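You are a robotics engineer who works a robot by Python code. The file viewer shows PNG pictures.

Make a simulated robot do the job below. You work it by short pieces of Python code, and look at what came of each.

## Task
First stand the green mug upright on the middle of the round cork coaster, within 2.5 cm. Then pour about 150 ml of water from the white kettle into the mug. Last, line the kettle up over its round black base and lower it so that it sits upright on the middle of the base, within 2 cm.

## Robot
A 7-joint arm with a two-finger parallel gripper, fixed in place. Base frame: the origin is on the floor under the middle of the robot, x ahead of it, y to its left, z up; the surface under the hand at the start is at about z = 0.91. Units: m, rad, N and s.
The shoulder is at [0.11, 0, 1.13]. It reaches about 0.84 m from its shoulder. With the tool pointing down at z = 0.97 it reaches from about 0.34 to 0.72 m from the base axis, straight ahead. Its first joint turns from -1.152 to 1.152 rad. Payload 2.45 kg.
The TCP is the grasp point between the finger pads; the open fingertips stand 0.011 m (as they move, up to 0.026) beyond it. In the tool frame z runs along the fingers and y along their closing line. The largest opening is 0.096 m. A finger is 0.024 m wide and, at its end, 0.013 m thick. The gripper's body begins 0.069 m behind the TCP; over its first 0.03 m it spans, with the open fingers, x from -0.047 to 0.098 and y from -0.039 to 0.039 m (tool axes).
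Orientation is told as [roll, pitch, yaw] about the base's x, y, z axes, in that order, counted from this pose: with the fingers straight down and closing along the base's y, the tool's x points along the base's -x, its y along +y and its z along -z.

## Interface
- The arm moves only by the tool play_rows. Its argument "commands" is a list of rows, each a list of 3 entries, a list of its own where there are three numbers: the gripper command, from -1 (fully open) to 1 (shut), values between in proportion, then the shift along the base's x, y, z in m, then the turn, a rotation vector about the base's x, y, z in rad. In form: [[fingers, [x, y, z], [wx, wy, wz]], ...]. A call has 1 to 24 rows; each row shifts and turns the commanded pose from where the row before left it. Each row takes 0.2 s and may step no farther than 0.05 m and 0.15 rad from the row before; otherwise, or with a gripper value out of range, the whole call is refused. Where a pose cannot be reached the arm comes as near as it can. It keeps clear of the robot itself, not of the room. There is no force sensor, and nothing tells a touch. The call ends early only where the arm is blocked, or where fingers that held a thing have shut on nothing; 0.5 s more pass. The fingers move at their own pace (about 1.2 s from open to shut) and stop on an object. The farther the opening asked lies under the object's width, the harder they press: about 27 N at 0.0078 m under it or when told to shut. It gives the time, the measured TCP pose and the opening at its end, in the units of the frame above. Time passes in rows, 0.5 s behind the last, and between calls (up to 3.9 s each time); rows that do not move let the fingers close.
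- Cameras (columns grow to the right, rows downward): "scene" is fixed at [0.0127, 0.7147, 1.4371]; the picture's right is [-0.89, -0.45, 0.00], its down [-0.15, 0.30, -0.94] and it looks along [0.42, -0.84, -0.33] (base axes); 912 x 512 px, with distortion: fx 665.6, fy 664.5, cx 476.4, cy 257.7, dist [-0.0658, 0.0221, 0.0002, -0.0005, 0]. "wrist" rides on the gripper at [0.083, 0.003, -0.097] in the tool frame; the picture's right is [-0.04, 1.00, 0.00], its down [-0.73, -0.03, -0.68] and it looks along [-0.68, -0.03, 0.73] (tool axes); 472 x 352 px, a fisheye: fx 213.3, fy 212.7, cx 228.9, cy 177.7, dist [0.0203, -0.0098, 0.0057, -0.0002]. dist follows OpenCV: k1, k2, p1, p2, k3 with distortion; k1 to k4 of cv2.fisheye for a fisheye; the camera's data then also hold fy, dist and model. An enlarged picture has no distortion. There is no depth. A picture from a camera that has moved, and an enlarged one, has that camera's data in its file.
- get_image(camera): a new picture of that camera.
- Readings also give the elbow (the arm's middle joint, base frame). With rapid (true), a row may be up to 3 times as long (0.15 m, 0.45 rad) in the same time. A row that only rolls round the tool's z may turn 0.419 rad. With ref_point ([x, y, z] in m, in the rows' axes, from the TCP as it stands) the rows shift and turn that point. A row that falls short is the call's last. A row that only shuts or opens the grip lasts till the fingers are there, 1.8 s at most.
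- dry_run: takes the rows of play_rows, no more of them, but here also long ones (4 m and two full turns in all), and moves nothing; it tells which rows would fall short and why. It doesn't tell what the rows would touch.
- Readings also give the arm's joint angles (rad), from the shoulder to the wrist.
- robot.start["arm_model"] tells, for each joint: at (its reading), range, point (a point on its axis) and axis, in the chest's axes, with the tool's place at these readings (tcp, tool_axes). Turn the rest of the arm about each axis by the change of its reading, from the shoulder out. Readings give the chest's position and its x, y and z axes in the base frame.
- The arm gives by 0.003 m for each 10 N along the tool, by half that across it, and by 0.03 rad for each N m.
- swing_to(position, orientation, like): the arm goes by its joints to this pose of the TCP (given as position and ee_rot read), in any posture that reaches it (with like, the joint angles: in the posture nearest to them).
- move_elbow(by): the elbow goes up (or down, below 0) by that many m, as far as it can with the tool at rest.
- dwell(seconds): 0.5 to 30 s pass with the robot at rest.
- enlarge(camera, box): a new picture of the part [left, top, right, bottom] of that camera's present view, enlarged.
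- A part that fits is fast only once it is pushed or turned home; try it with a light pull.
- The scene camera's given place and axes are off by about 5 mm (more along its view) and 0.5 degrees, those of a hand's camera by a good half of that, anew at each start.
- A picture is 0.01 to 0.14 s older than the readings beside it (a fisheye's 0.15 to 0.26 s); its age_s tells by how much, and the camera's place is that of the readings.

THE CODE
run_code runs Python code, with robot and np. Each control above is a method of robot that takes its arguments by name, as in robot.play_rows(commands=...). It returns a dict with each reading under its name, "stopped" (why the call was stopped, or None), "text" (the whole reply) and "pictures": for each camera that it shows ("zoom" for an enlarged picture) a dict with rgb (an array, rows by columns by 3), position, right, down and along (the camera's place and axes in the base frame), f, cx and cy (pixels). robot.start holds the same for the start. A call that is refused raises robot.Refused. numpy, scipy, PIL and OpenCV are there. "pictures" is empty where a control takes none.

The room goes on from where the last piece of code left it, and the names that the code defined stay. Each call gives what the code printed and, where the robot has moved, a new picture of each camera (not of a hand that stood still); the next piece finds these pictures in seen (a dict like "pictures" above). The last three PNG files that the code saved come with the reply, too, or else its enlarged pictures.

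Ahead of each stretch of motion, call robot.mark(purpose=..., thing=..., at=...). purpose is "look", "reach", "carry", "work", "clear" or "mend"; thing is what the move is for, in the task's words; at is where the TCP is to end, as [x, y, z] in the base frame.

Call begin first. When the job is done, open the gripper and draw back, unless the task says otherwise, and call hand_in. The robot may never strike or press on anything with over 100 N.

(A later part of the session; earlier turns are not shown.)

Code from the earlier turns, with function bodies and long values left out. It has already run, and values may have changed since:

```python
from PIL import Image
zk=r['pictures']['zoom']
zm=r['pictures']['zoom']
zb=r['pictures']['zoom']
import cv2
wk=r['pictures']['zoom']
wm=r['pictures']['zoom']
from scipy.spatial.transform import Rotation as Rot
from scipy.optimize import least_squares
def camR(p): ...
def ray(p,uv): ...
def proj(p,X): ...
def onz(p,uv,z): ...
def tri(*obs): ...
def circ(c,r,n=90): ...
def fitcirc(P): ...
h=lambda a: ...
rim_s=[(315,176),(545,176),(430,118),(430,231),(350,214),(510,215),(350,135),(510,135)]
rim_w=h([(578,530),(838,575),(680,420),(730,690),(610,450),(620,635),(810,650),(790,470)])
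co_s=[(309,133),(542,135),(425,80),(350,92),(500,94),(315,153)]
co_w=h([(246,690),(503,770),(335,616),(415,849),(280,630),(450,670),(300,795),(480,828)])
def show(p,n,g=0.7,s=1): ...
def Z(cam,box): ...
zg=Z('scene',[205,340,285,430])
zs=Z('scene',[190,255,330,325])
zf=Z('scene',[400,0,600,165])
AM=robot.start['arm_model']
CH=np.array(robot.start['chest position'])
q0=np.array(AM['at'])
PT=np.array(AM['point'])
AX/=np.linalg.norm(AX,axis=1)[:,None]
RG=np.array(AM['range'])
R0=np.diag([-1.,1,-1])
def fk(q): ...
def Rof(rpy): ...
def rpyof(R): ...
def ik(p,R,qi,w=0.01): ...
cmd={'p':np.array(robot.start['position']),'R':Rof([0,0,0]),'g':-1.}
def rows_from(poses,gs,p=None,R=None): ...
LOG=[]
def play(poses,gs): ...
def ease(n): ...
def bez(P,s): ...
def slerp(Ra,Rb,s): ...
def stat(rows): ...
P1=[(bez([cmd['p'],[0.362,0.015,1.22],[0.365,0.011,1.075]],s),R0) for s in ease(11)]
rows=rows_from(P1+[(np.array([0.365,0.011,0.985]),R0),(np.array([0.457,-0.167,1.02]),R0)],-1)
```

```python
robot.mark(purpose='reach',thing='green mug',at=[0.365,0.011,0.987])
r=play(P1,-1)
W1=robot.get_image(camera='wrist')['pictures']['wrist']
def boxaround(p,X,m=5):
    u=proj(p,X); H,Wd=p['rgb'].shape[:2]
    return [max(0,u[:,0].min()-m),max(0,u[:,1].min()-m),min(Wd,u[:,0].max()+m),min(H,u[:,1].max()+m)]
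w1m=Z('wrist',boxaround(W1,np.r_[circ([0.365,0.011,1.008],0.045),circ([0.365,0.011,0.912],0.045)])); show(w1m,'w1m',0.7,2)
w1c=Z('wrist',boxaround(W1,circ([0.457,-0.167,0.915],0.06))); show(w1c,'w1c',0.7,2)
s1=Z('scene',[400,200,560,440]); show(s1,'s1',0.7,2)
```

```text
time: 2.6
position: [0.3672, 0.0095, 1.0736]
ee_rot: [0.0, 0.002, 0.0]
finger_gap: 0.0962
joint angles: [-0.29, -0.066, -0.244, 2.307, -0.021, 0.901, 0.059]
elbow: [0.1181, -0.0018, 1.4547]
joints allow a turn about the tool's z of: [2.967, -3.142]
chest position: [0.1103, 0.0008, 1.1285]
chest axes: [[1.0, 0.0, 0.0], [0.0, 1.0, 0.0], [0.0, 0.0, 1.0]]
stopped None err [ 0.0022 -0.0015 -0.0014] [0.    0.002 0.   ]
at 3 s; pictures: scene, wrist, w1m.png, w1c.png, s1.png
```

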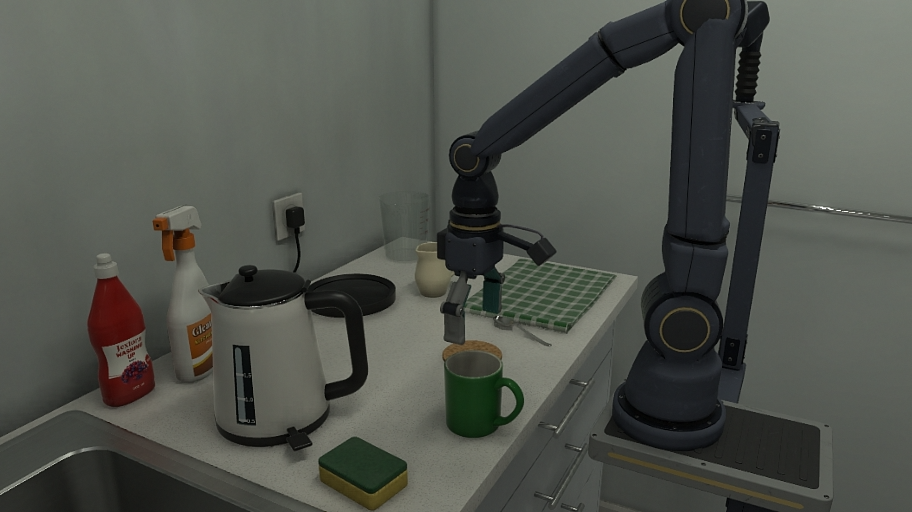

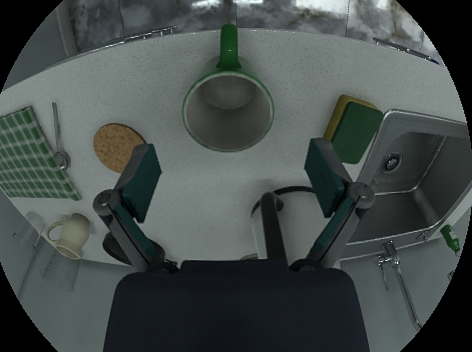

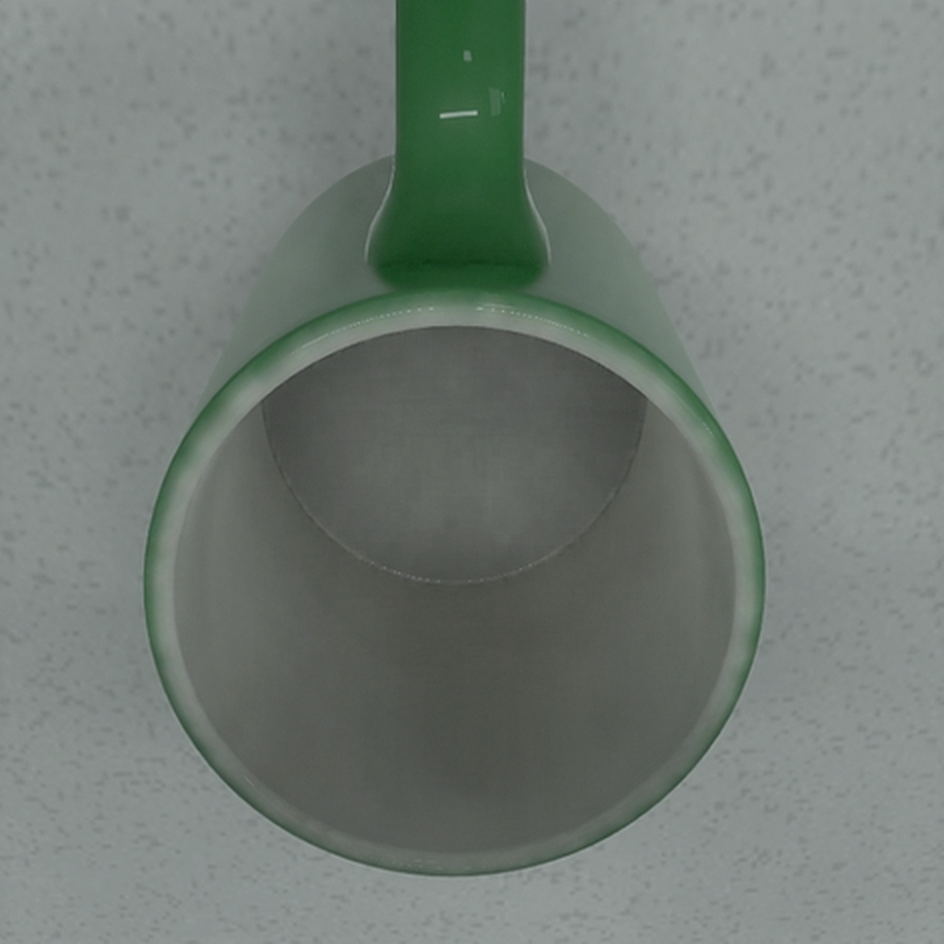

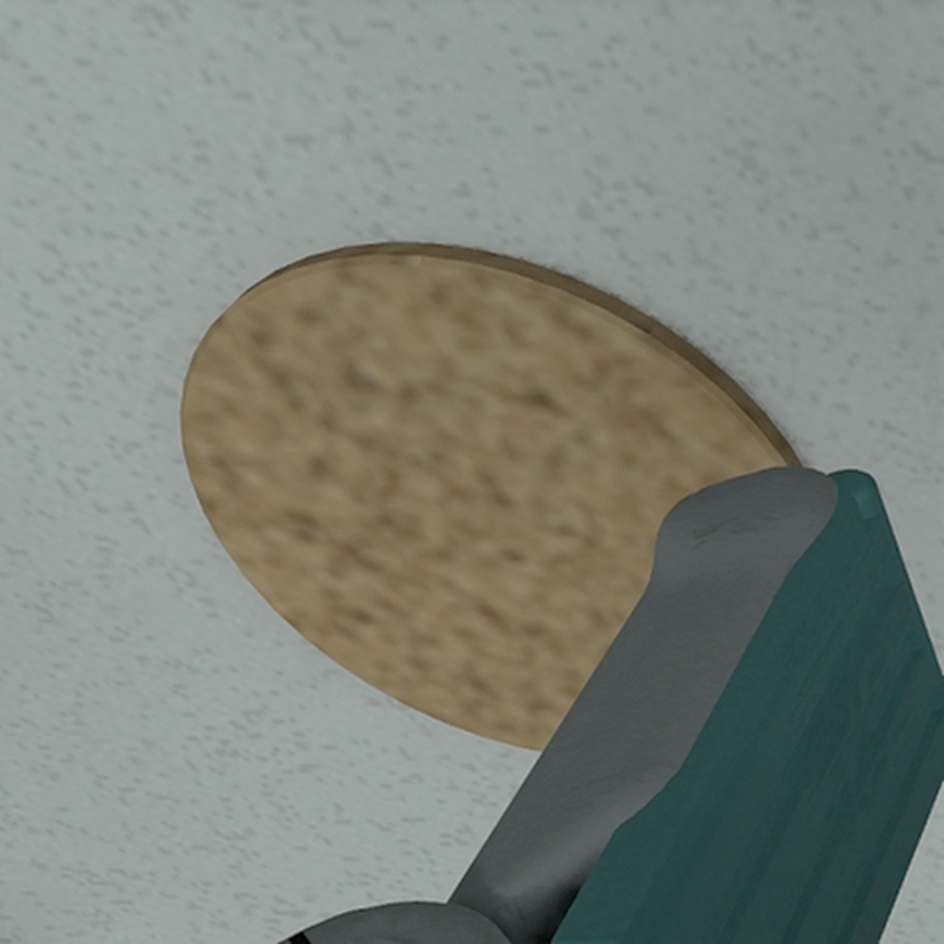

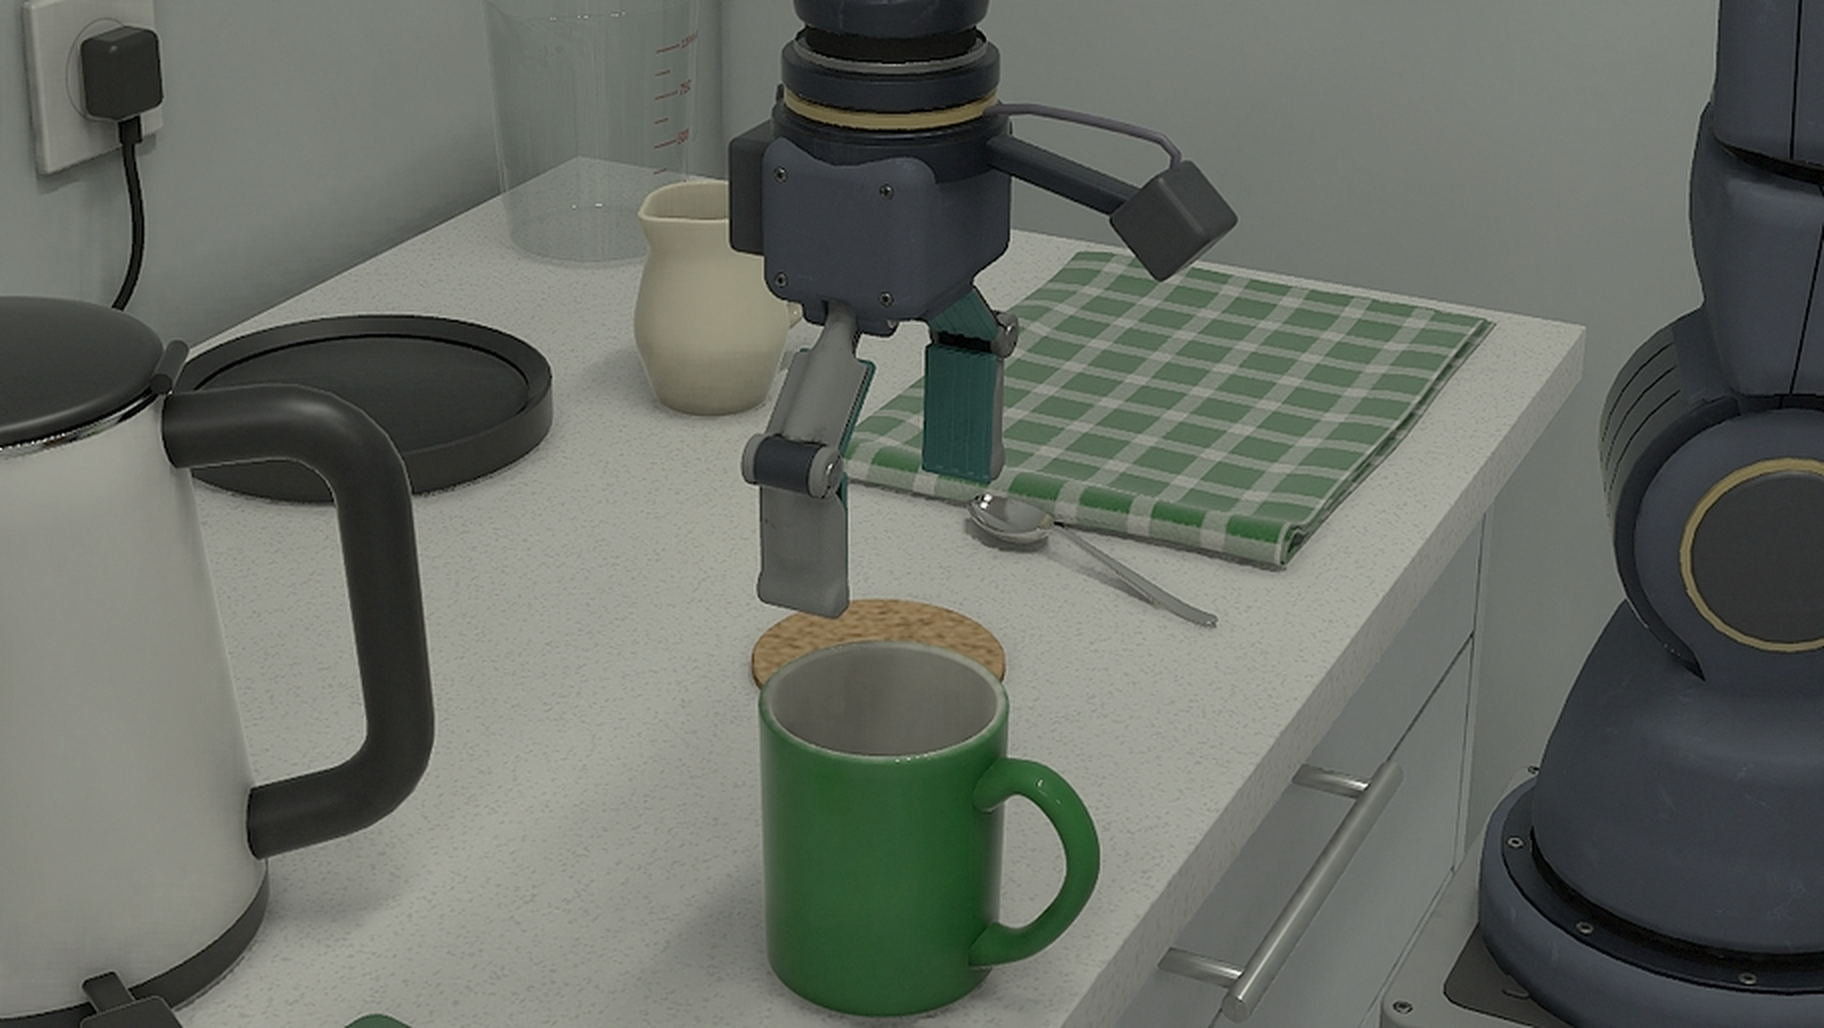

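```python
print(w1m['position'],w1m['along'],W1['position'])
rim_w1=h([(144,590),(766,575),(455,877),(455,286),(220,388),(700,400),(230,790),(680,788)])
in_w1=h([(174,585),(735,575),(455,326),(262,402),(648,400)])
fl_w1=h([(262,405),(645,410),(455,582),(320,522),(590,524),(380,566),(525,568),(275,455),(632,462)])
fl_w0=h([(661,450),(673,505),(705,550),(765,581),(800,578),(820,568)])
for z in (1.0,1.005,1.01):
    print(z,fitcirc(onz(w1m,rim_w1,z)),fitcirc(onz(wm,rim_w,z)),fitcirc(onz(w1m,in_w1,z))[1])
for z in (0.915,0.92,0.925):
    print('floor',z,fitcirc(onz(w1m,fl_w1,z)),fitcirc(onz(wm,fl_w0,z)))
co_w1=h([(181,410),(200,340),(250,292),(370,254),(500,270),(650,335),(750,420),(215,530),(300,632),(400,700),(530,749)])
for z in (0.91,0.915,0.92):
    print('coaster',z,fitcirc(onz(w1c,co_w1,z)),fitcirc(onz(wm,co_w,z)))
w1k=Z('wrist',[240,175,335,265]); show(w1k,'w1k',0.7,2)
w1b=Z('wrist',[95,205,175,275]); show(w1b,'w1b',0.6,2)
w1f=Z('wrist',[110,125,360,235]); show(w1f,'w1f',0.6,2)
```

```text
[0.285  0.0127 1.171 ] [ 0.6775 -0.0262 -0.7351] [0.285  0.0127 1.171 ]
1.0 (array([0.3682, 0.0089]), np.float64(0.04094449364051321), np.float64(0.00016014042906698116)) (array([0.3674, 0.0091]), np.float64(0.0401493640459665), np.float64(0.0003812634686547276)) 0.036994471629910416
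1.005 (array([0.3658, 0.0091]), np.float64(0.039747286224118446), np.float64(0.00015545796038080197)) (array([0.3659, 0.0104]), np.float64(0.03968542408703874), np.float64(0.0003768578357837434)) 0.03591276193312964
1.01 (array([0.3634, 0.0092]), np.float64(0.03855007880773242), np.float64(0.00015077549169463845)) (array([0.3643, 0.0118]), np.float64(0.03922148412810296), np.float64(0.0003724522029127694)) 0.03483105223635223
floor 0.915 (array([0.366 , 0.0089]), np.float64(0.03424651663961655), np.float64(0.00013197222609986664)) (array([0.3649, 0.0124]), np.float64(0.03594137633437515), np.float64(0.00029429912042051794))
floor 0.92 (array([0.3644, 0.009 ]), np.float64(0.03357763936149848), np.float64(0.00012939464355886276)) (array([0.3636, 0.0135]), np.float64(0.03559425081443769), np.float64(0.00029145674915896137))
floor 0.925 (array([0.3628, 0.009 ]), np.float64(0.032908762083384335), np.float64(0.00012681706101783704)) (array([0.3623, 0.0146]), np.float64(0.0352471252944989), np.float64(0.00028861437789741353))
coaster 0.91 (array([ 0.4604, -0.1712]), np.float64(0.050714823273426704), np.float64(0.00011284812879675444)) (array([ 0.4592, -0.1696]), np.float64(0.05030226514605039), np.float64(0.0006021444025472973))
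coaster 0.915 (array([ 0.457 , -0.1677]), np.float64(0.04974327493485542), np.float64(0.00011068628724891941)) (array([ 0.457 , -0.1668]), np.float64(0.04982108793975528), np.float64(0.0005963844599172266))
coaster 0.92 (array([ 0.4536, -0.1642]), np.float64(0.04877172659628467), np.float64(0.00010852444570109396)) (array([ 0.4549, -0.1639]), np.float64(0.04933991073345957), np.float64(0.0005906245172871649))
at 3 s; pictures: w1k.png, w1b.png, w1f.png
```

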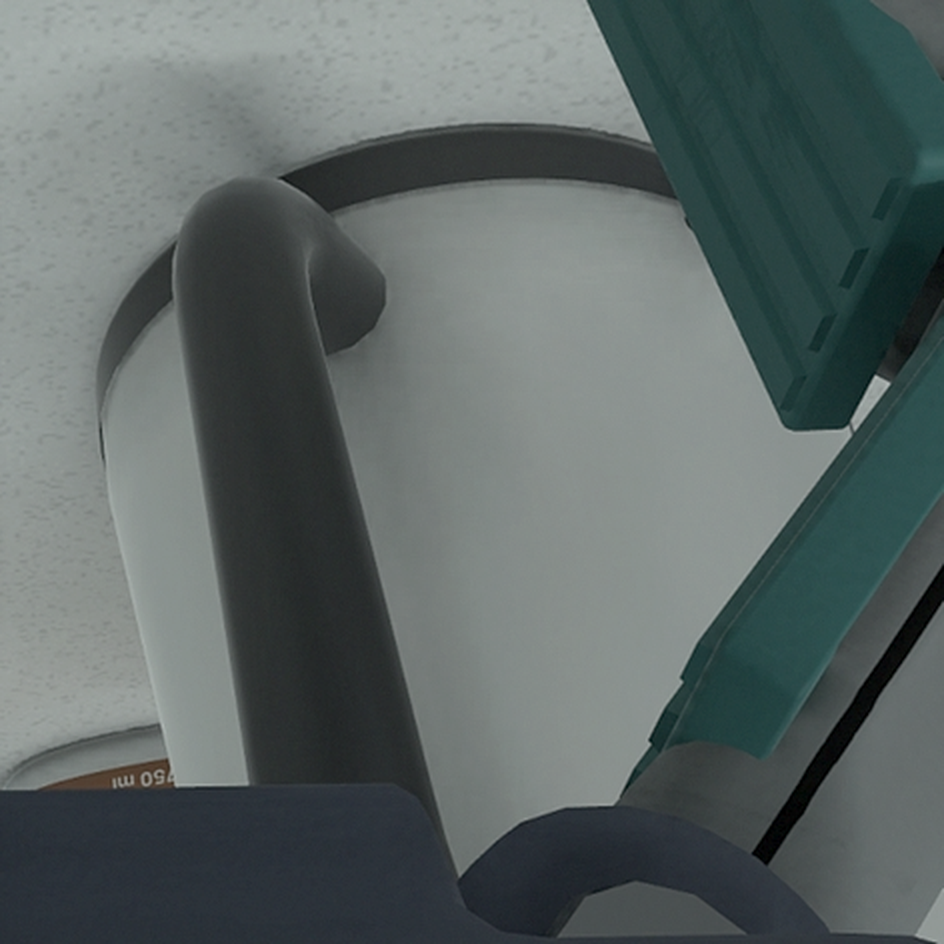

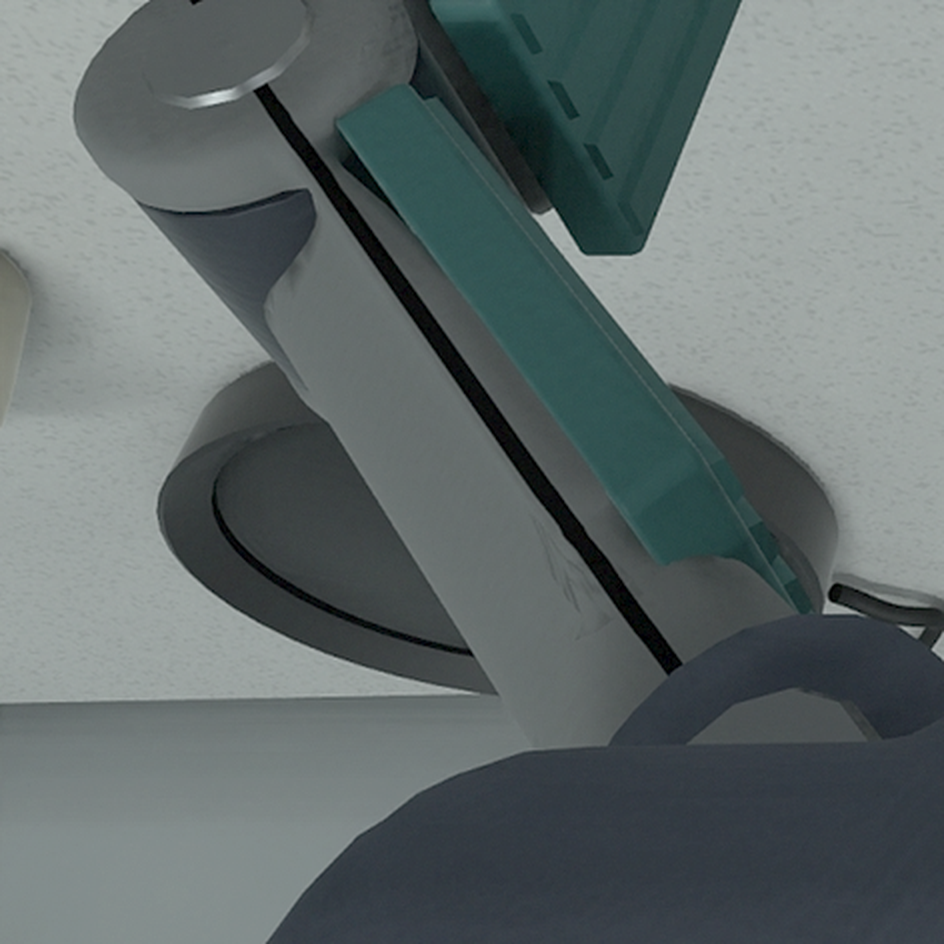

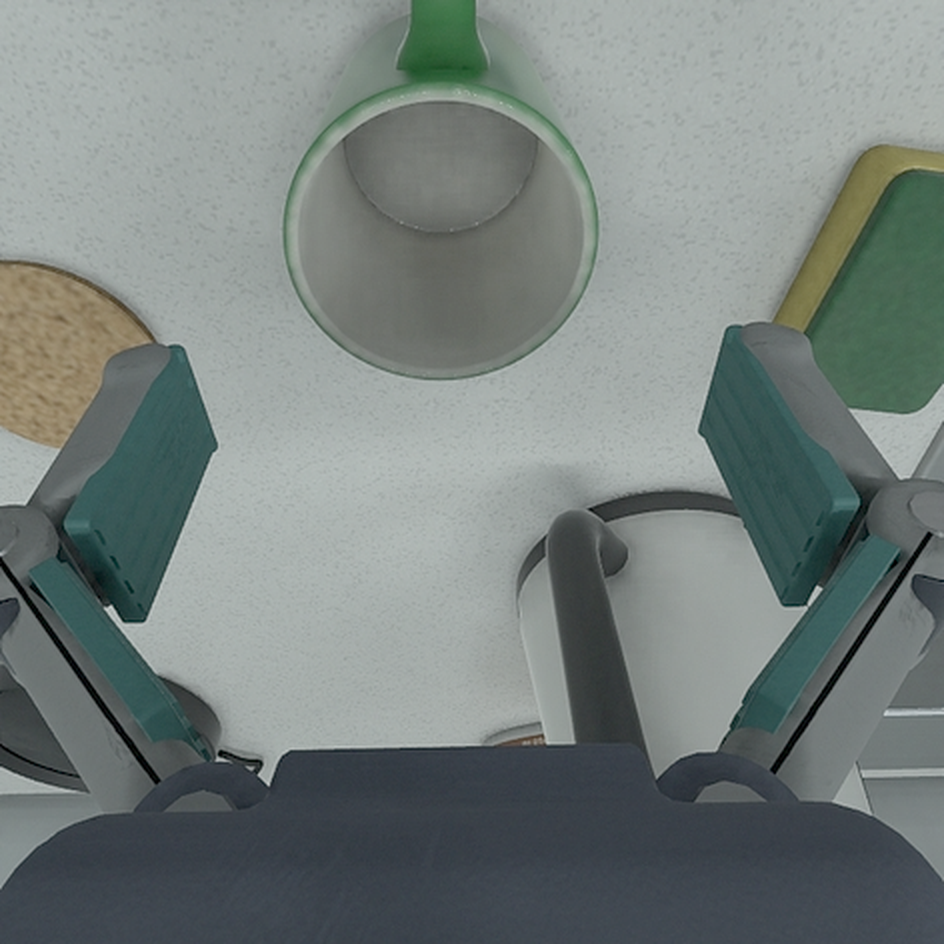

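```python
pt=np.array(r['position']); Rt=Rof(r['ee_rot'])
print(proj(w1f,[pt+Rt@np.array([a,b,0.011]) for a,b in ((0.012,-0.048),(-0.012,-0.048),(0.012,0.048),(-0.012,0.048))])*2+0.5)
r1=r
G=np.array([0.365,0.010,0.987])
P=[(bez([cmd['p'],G],s),R0) for s in ease(5)]+[(G,R0)]
r=play(P,[-1]*5+[1]); r2=r
```

```text
[[180.6107 352.3004]
 [214.6931 449.3125]
 [705.25   334.4441]
 [679.8712 435.217 ]]
time: 5.5
position: [0.3651, 0.0118, 0.9875]
ee_rot: [-0.002, 0.001, -0.002]
finger_gap: 0.0768
joint angles: [-0.265, 0.164, -0.234, 2.44, 0.072, 0.545, -0.024]
elbow: [0.1898, 0.017, 1.4407]
joints allow a turn about the tool's z of: [3.491, -3.142]
chest position: [0.1103, 0.0008, 1.1285]
chest axes: [[1.0, 0.0, 0.0], [0.0, 1.0, 0.0], [0.0, 0.0, 1.0]]
stopped None err [0.0001 0.0018 0.0005] [-0.002  0.001 -0.002]
at 6 s; pictures: scene, wrist
```

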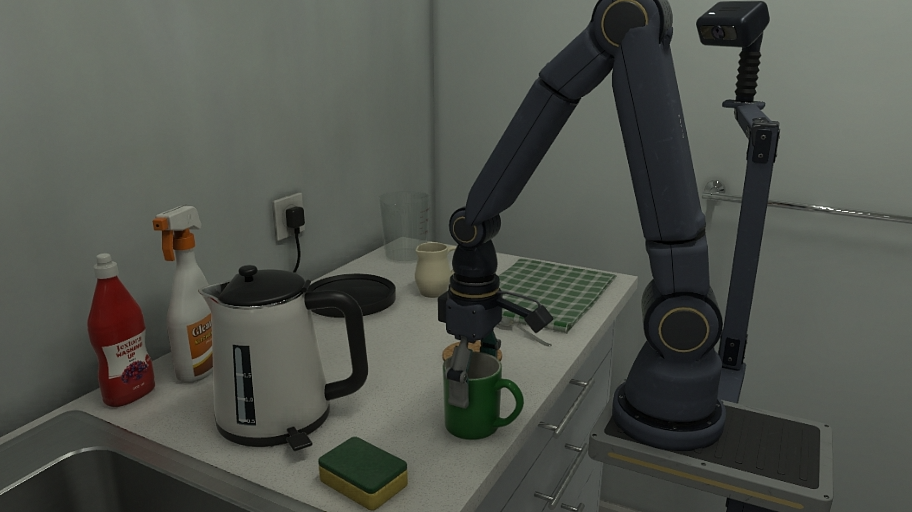

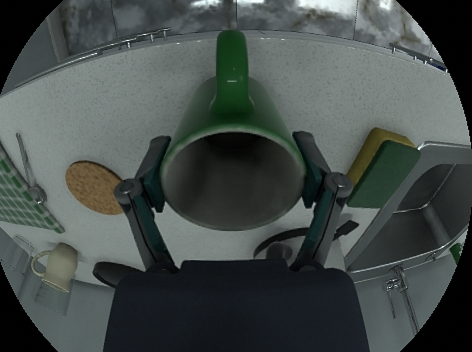

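```python
W2=seen['wrist']
w2c=Z('wrist',[55,150,135,225]); w2k=Z('wrist',[245,205,365,270])
bot=h([(600,292),(700,350),(760,412),(500,255)])
for z in (0.909,0.910,0.911,0.912): print(z,np.linalg.norm(onz(w1c,bot,z)[:,:2]-[0.457,-0.1677],axis=1))
T=np.array([0.457,-0.169,0.991])
robot.mark(purpose='carry',thing='green mug',at=T.tolist())
P=[(bez([G,G+[0,0,0.04],G+[0,0,0.06],T+[0,0,0.06],T+[0,0,0.03],T],s),R0) for s in ease(14)]
stat(rows_from(P,1))
r=play(P,1); r3=r
s3=Z('scene',[420,240,530,380]); show(s3,'s3',0.7,1)
```

```text
0.909 [0.0478 0.0484 0.0478 0.0483]
0.91 [0.0486 0.0492 0.0485 0.0489]
0.911 [0.0493 0.05   0.0492 0.0496]
0.912 [0.0501 0.0507 0.0499 0.0502]
14 rows; max step 0.03904617088221069 0.0
time: 8.1
position: [0.4471, -0.1427, 1.0276]
ee_rot: [0.001, 0.001, 0.0]
finger_gap: 0.0358
joint angles: [0.091, 0.342, -0.37, 1.998, 0.168, 0.831, -0.555]
elbow: [0.2421, -0.0206, 1.4259]
joints allow a turn about the tool's z of: [4.363, -2.967]
chest position: [0.1103, 0.0008, 1.1285]
chest axes: [[1.0, 0.0, 0.0], [0.0, 1.0, 0.0], [0.0, 0.0, 1.0]]
stopped in row 10: the held thing left the tool; the commanded pose is now the measured one
stopped stopped in row 10: the held thing left the tool; the commanded pose is now the measured one err [-0.0099  0.0263  0.0366] [ 0.001  0.001 -0.   ]
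at 8 s; pictures: scene, wrist, s3.png
```

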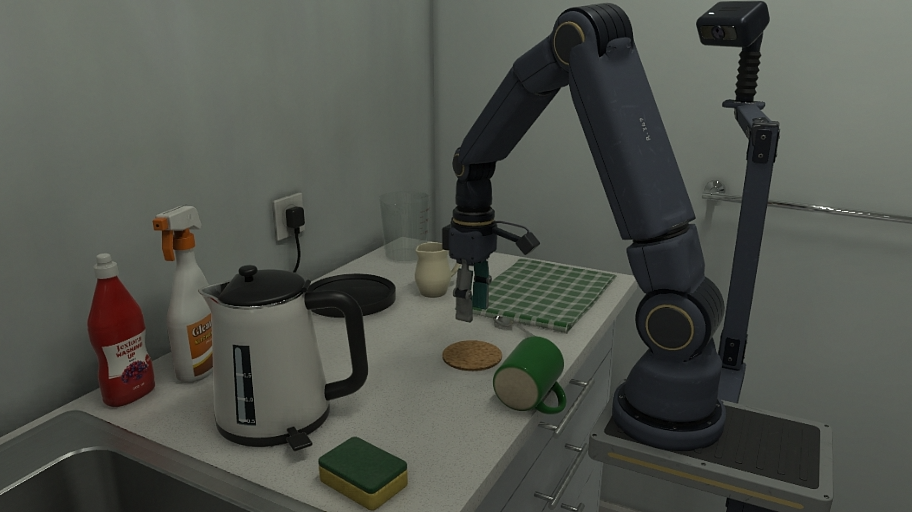

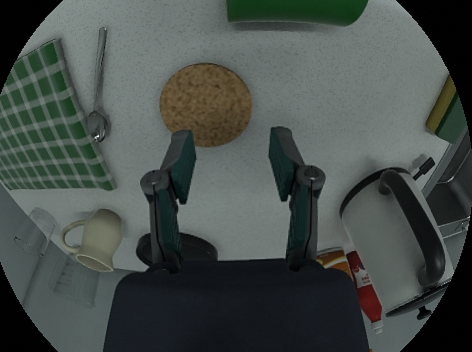

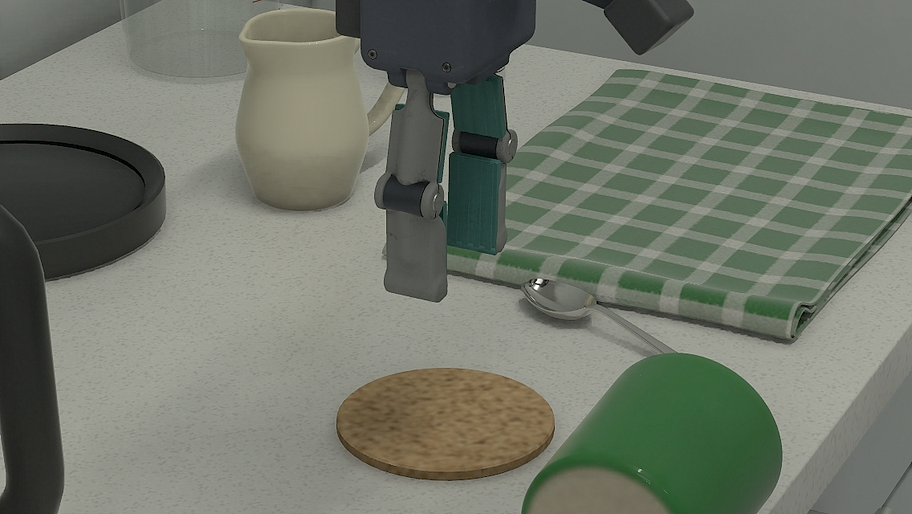

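```python
cmd['p']=np.array(r['position']); cmd['R']=Rof(r['ee_rot'])
g=robot.get_image(camera='wrist'); print(g['text']); W3=g['pictures']['wrist']; show(W3,'W3',0.7,3)
s3m=Z('scene',[470,320,590,430]); show(s3m,'s3m',0.7,2)
show(W2,'W2',0.7,3)
```

```text
taken
at 8 s; pictures: W3.png, s3m.png, W2.png
```

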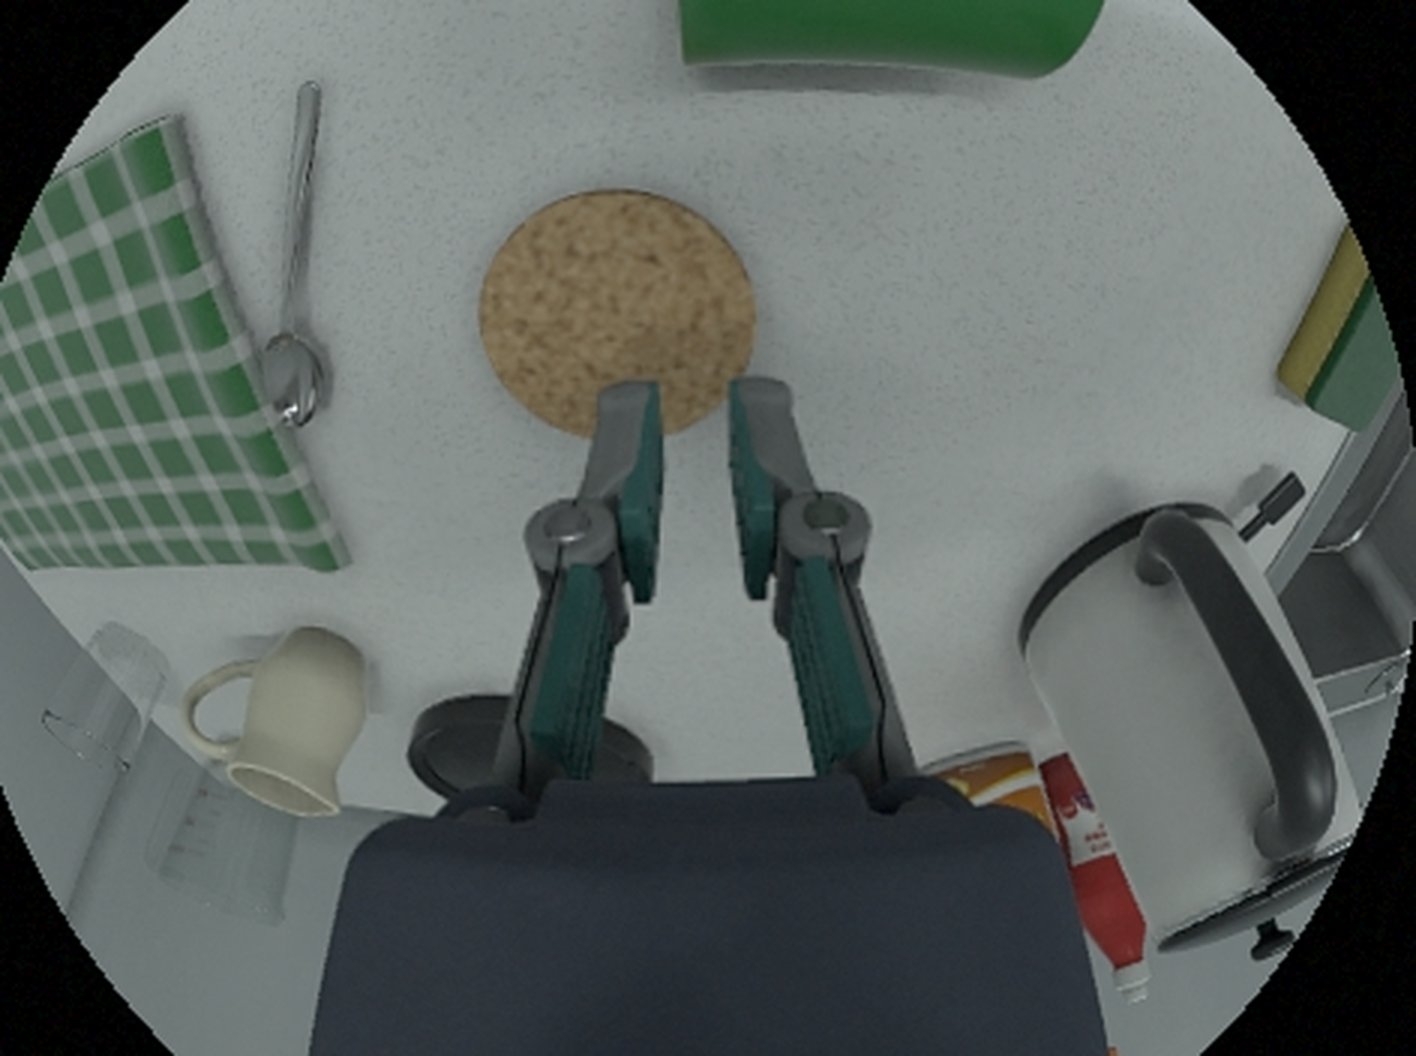

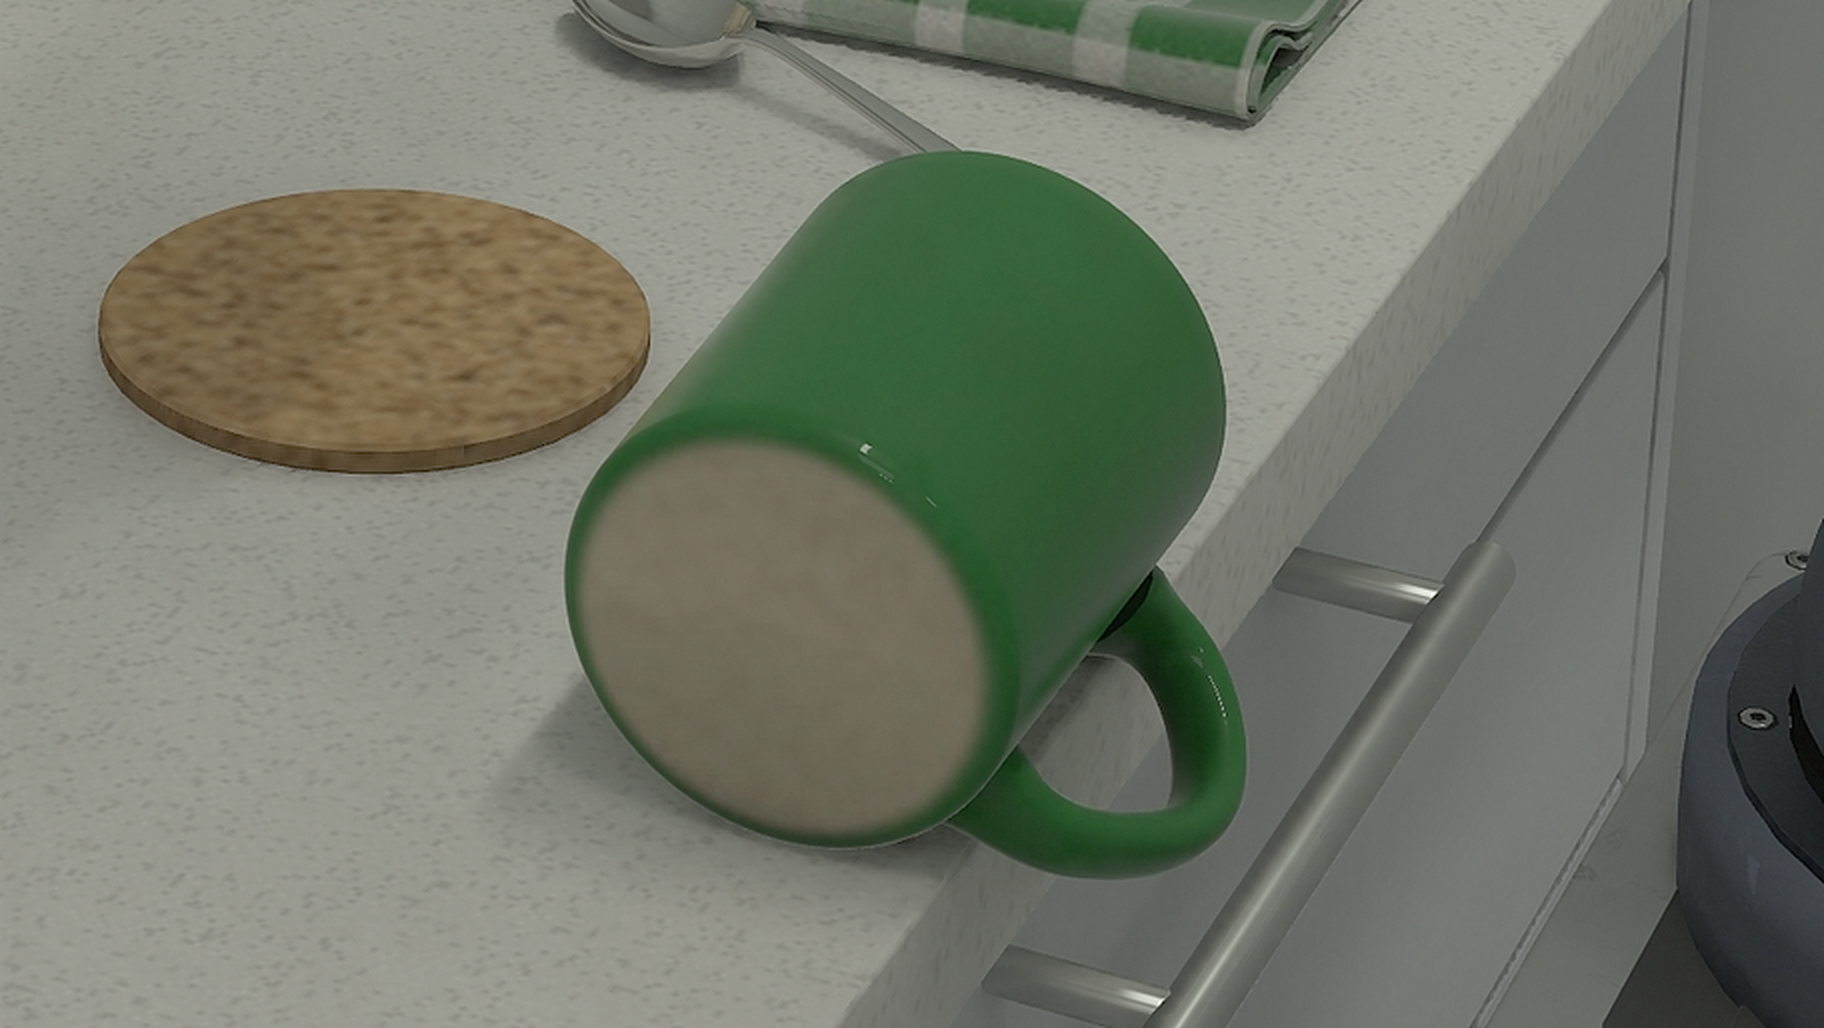

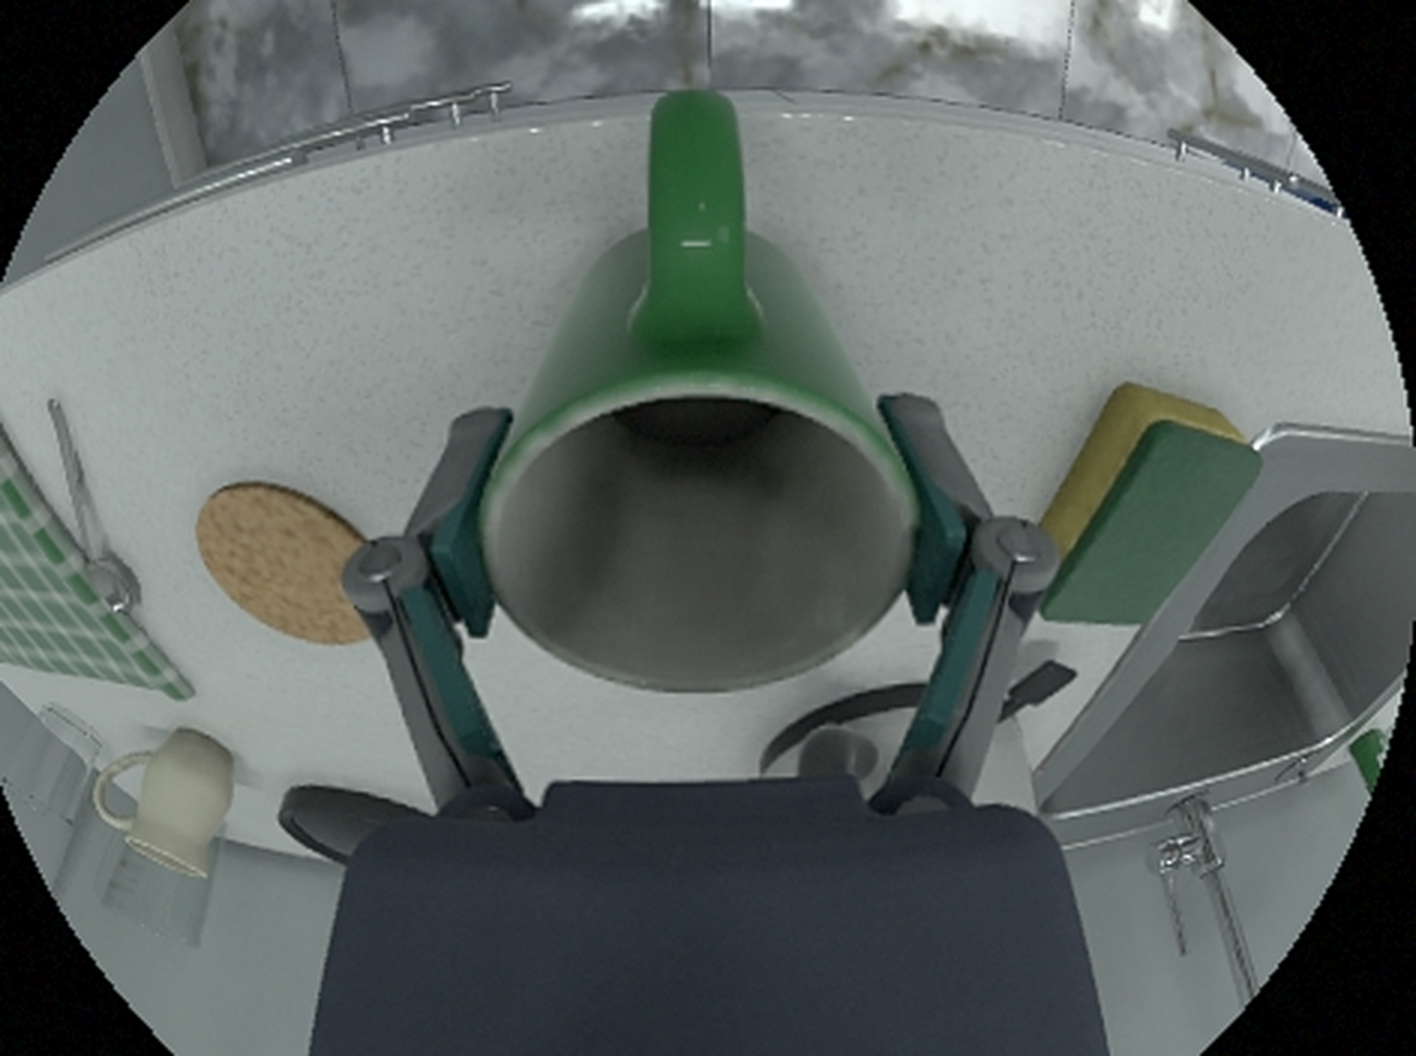

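```python
s3n=Z('scene',[470,320,590,430])
def gmask(p):
    a=p['rgb'].astype(float); return (a[...,1]>a[...,0]*1.4)&(a[...,1]>a[...,2]*1.4)
for p in (s3m,s3n):
    m=gmask(p); m[:70]=0; ys,xs=np.nonzero(m); print(xs.mean(),ys.mean(),m.sum())
W3b=robot.get_image(camera='wrist')['pictures']['wrist']; show(W3b,'W3b',0.7,2)
show(s3n,'s3n',0.7,2)
# counter edge
print(onz(wm,h([(0,292),(300,277),(600,265),(940,250)]),0.911))
print(onz(W2,np.array([(530,131),(700,117),(850,117),(1000,132)])/3,0.911))
print(onz(s3m,h([(850,1000),(1240,500),(1400,290),(1600,30)]),0.911))
```

```text
499.36905946636125 229.07989560057834 53257
499.32384668780367 229.13509558561432 53303
[[ 0.2991 -0.2336  0.911 ]
 [ 0.2991 -0.131   0.911 ]
 [ 0.2998 -0.0299  0.911 ]
 [ 0.3003  0.0835  0.911 ]]
[[ 0.3004 -0.0257  0.911 ]
 [ 0.3003  0.0177  0.911 ]
 [ 0.2997  0.0559  0.911 ]
 [ 0.2994  0.0981  0.911 ]]
[[ 0.3089 -0.0191  0.911 ]
 [ 0.3074 -0.1883  0.911 ]
 [ 0.3073 -0.2757  0.911 ]
 [ 0.3068 -0.4026  0.911 ]]
at 8 s; pictures: W3b.png, s3n.png
```

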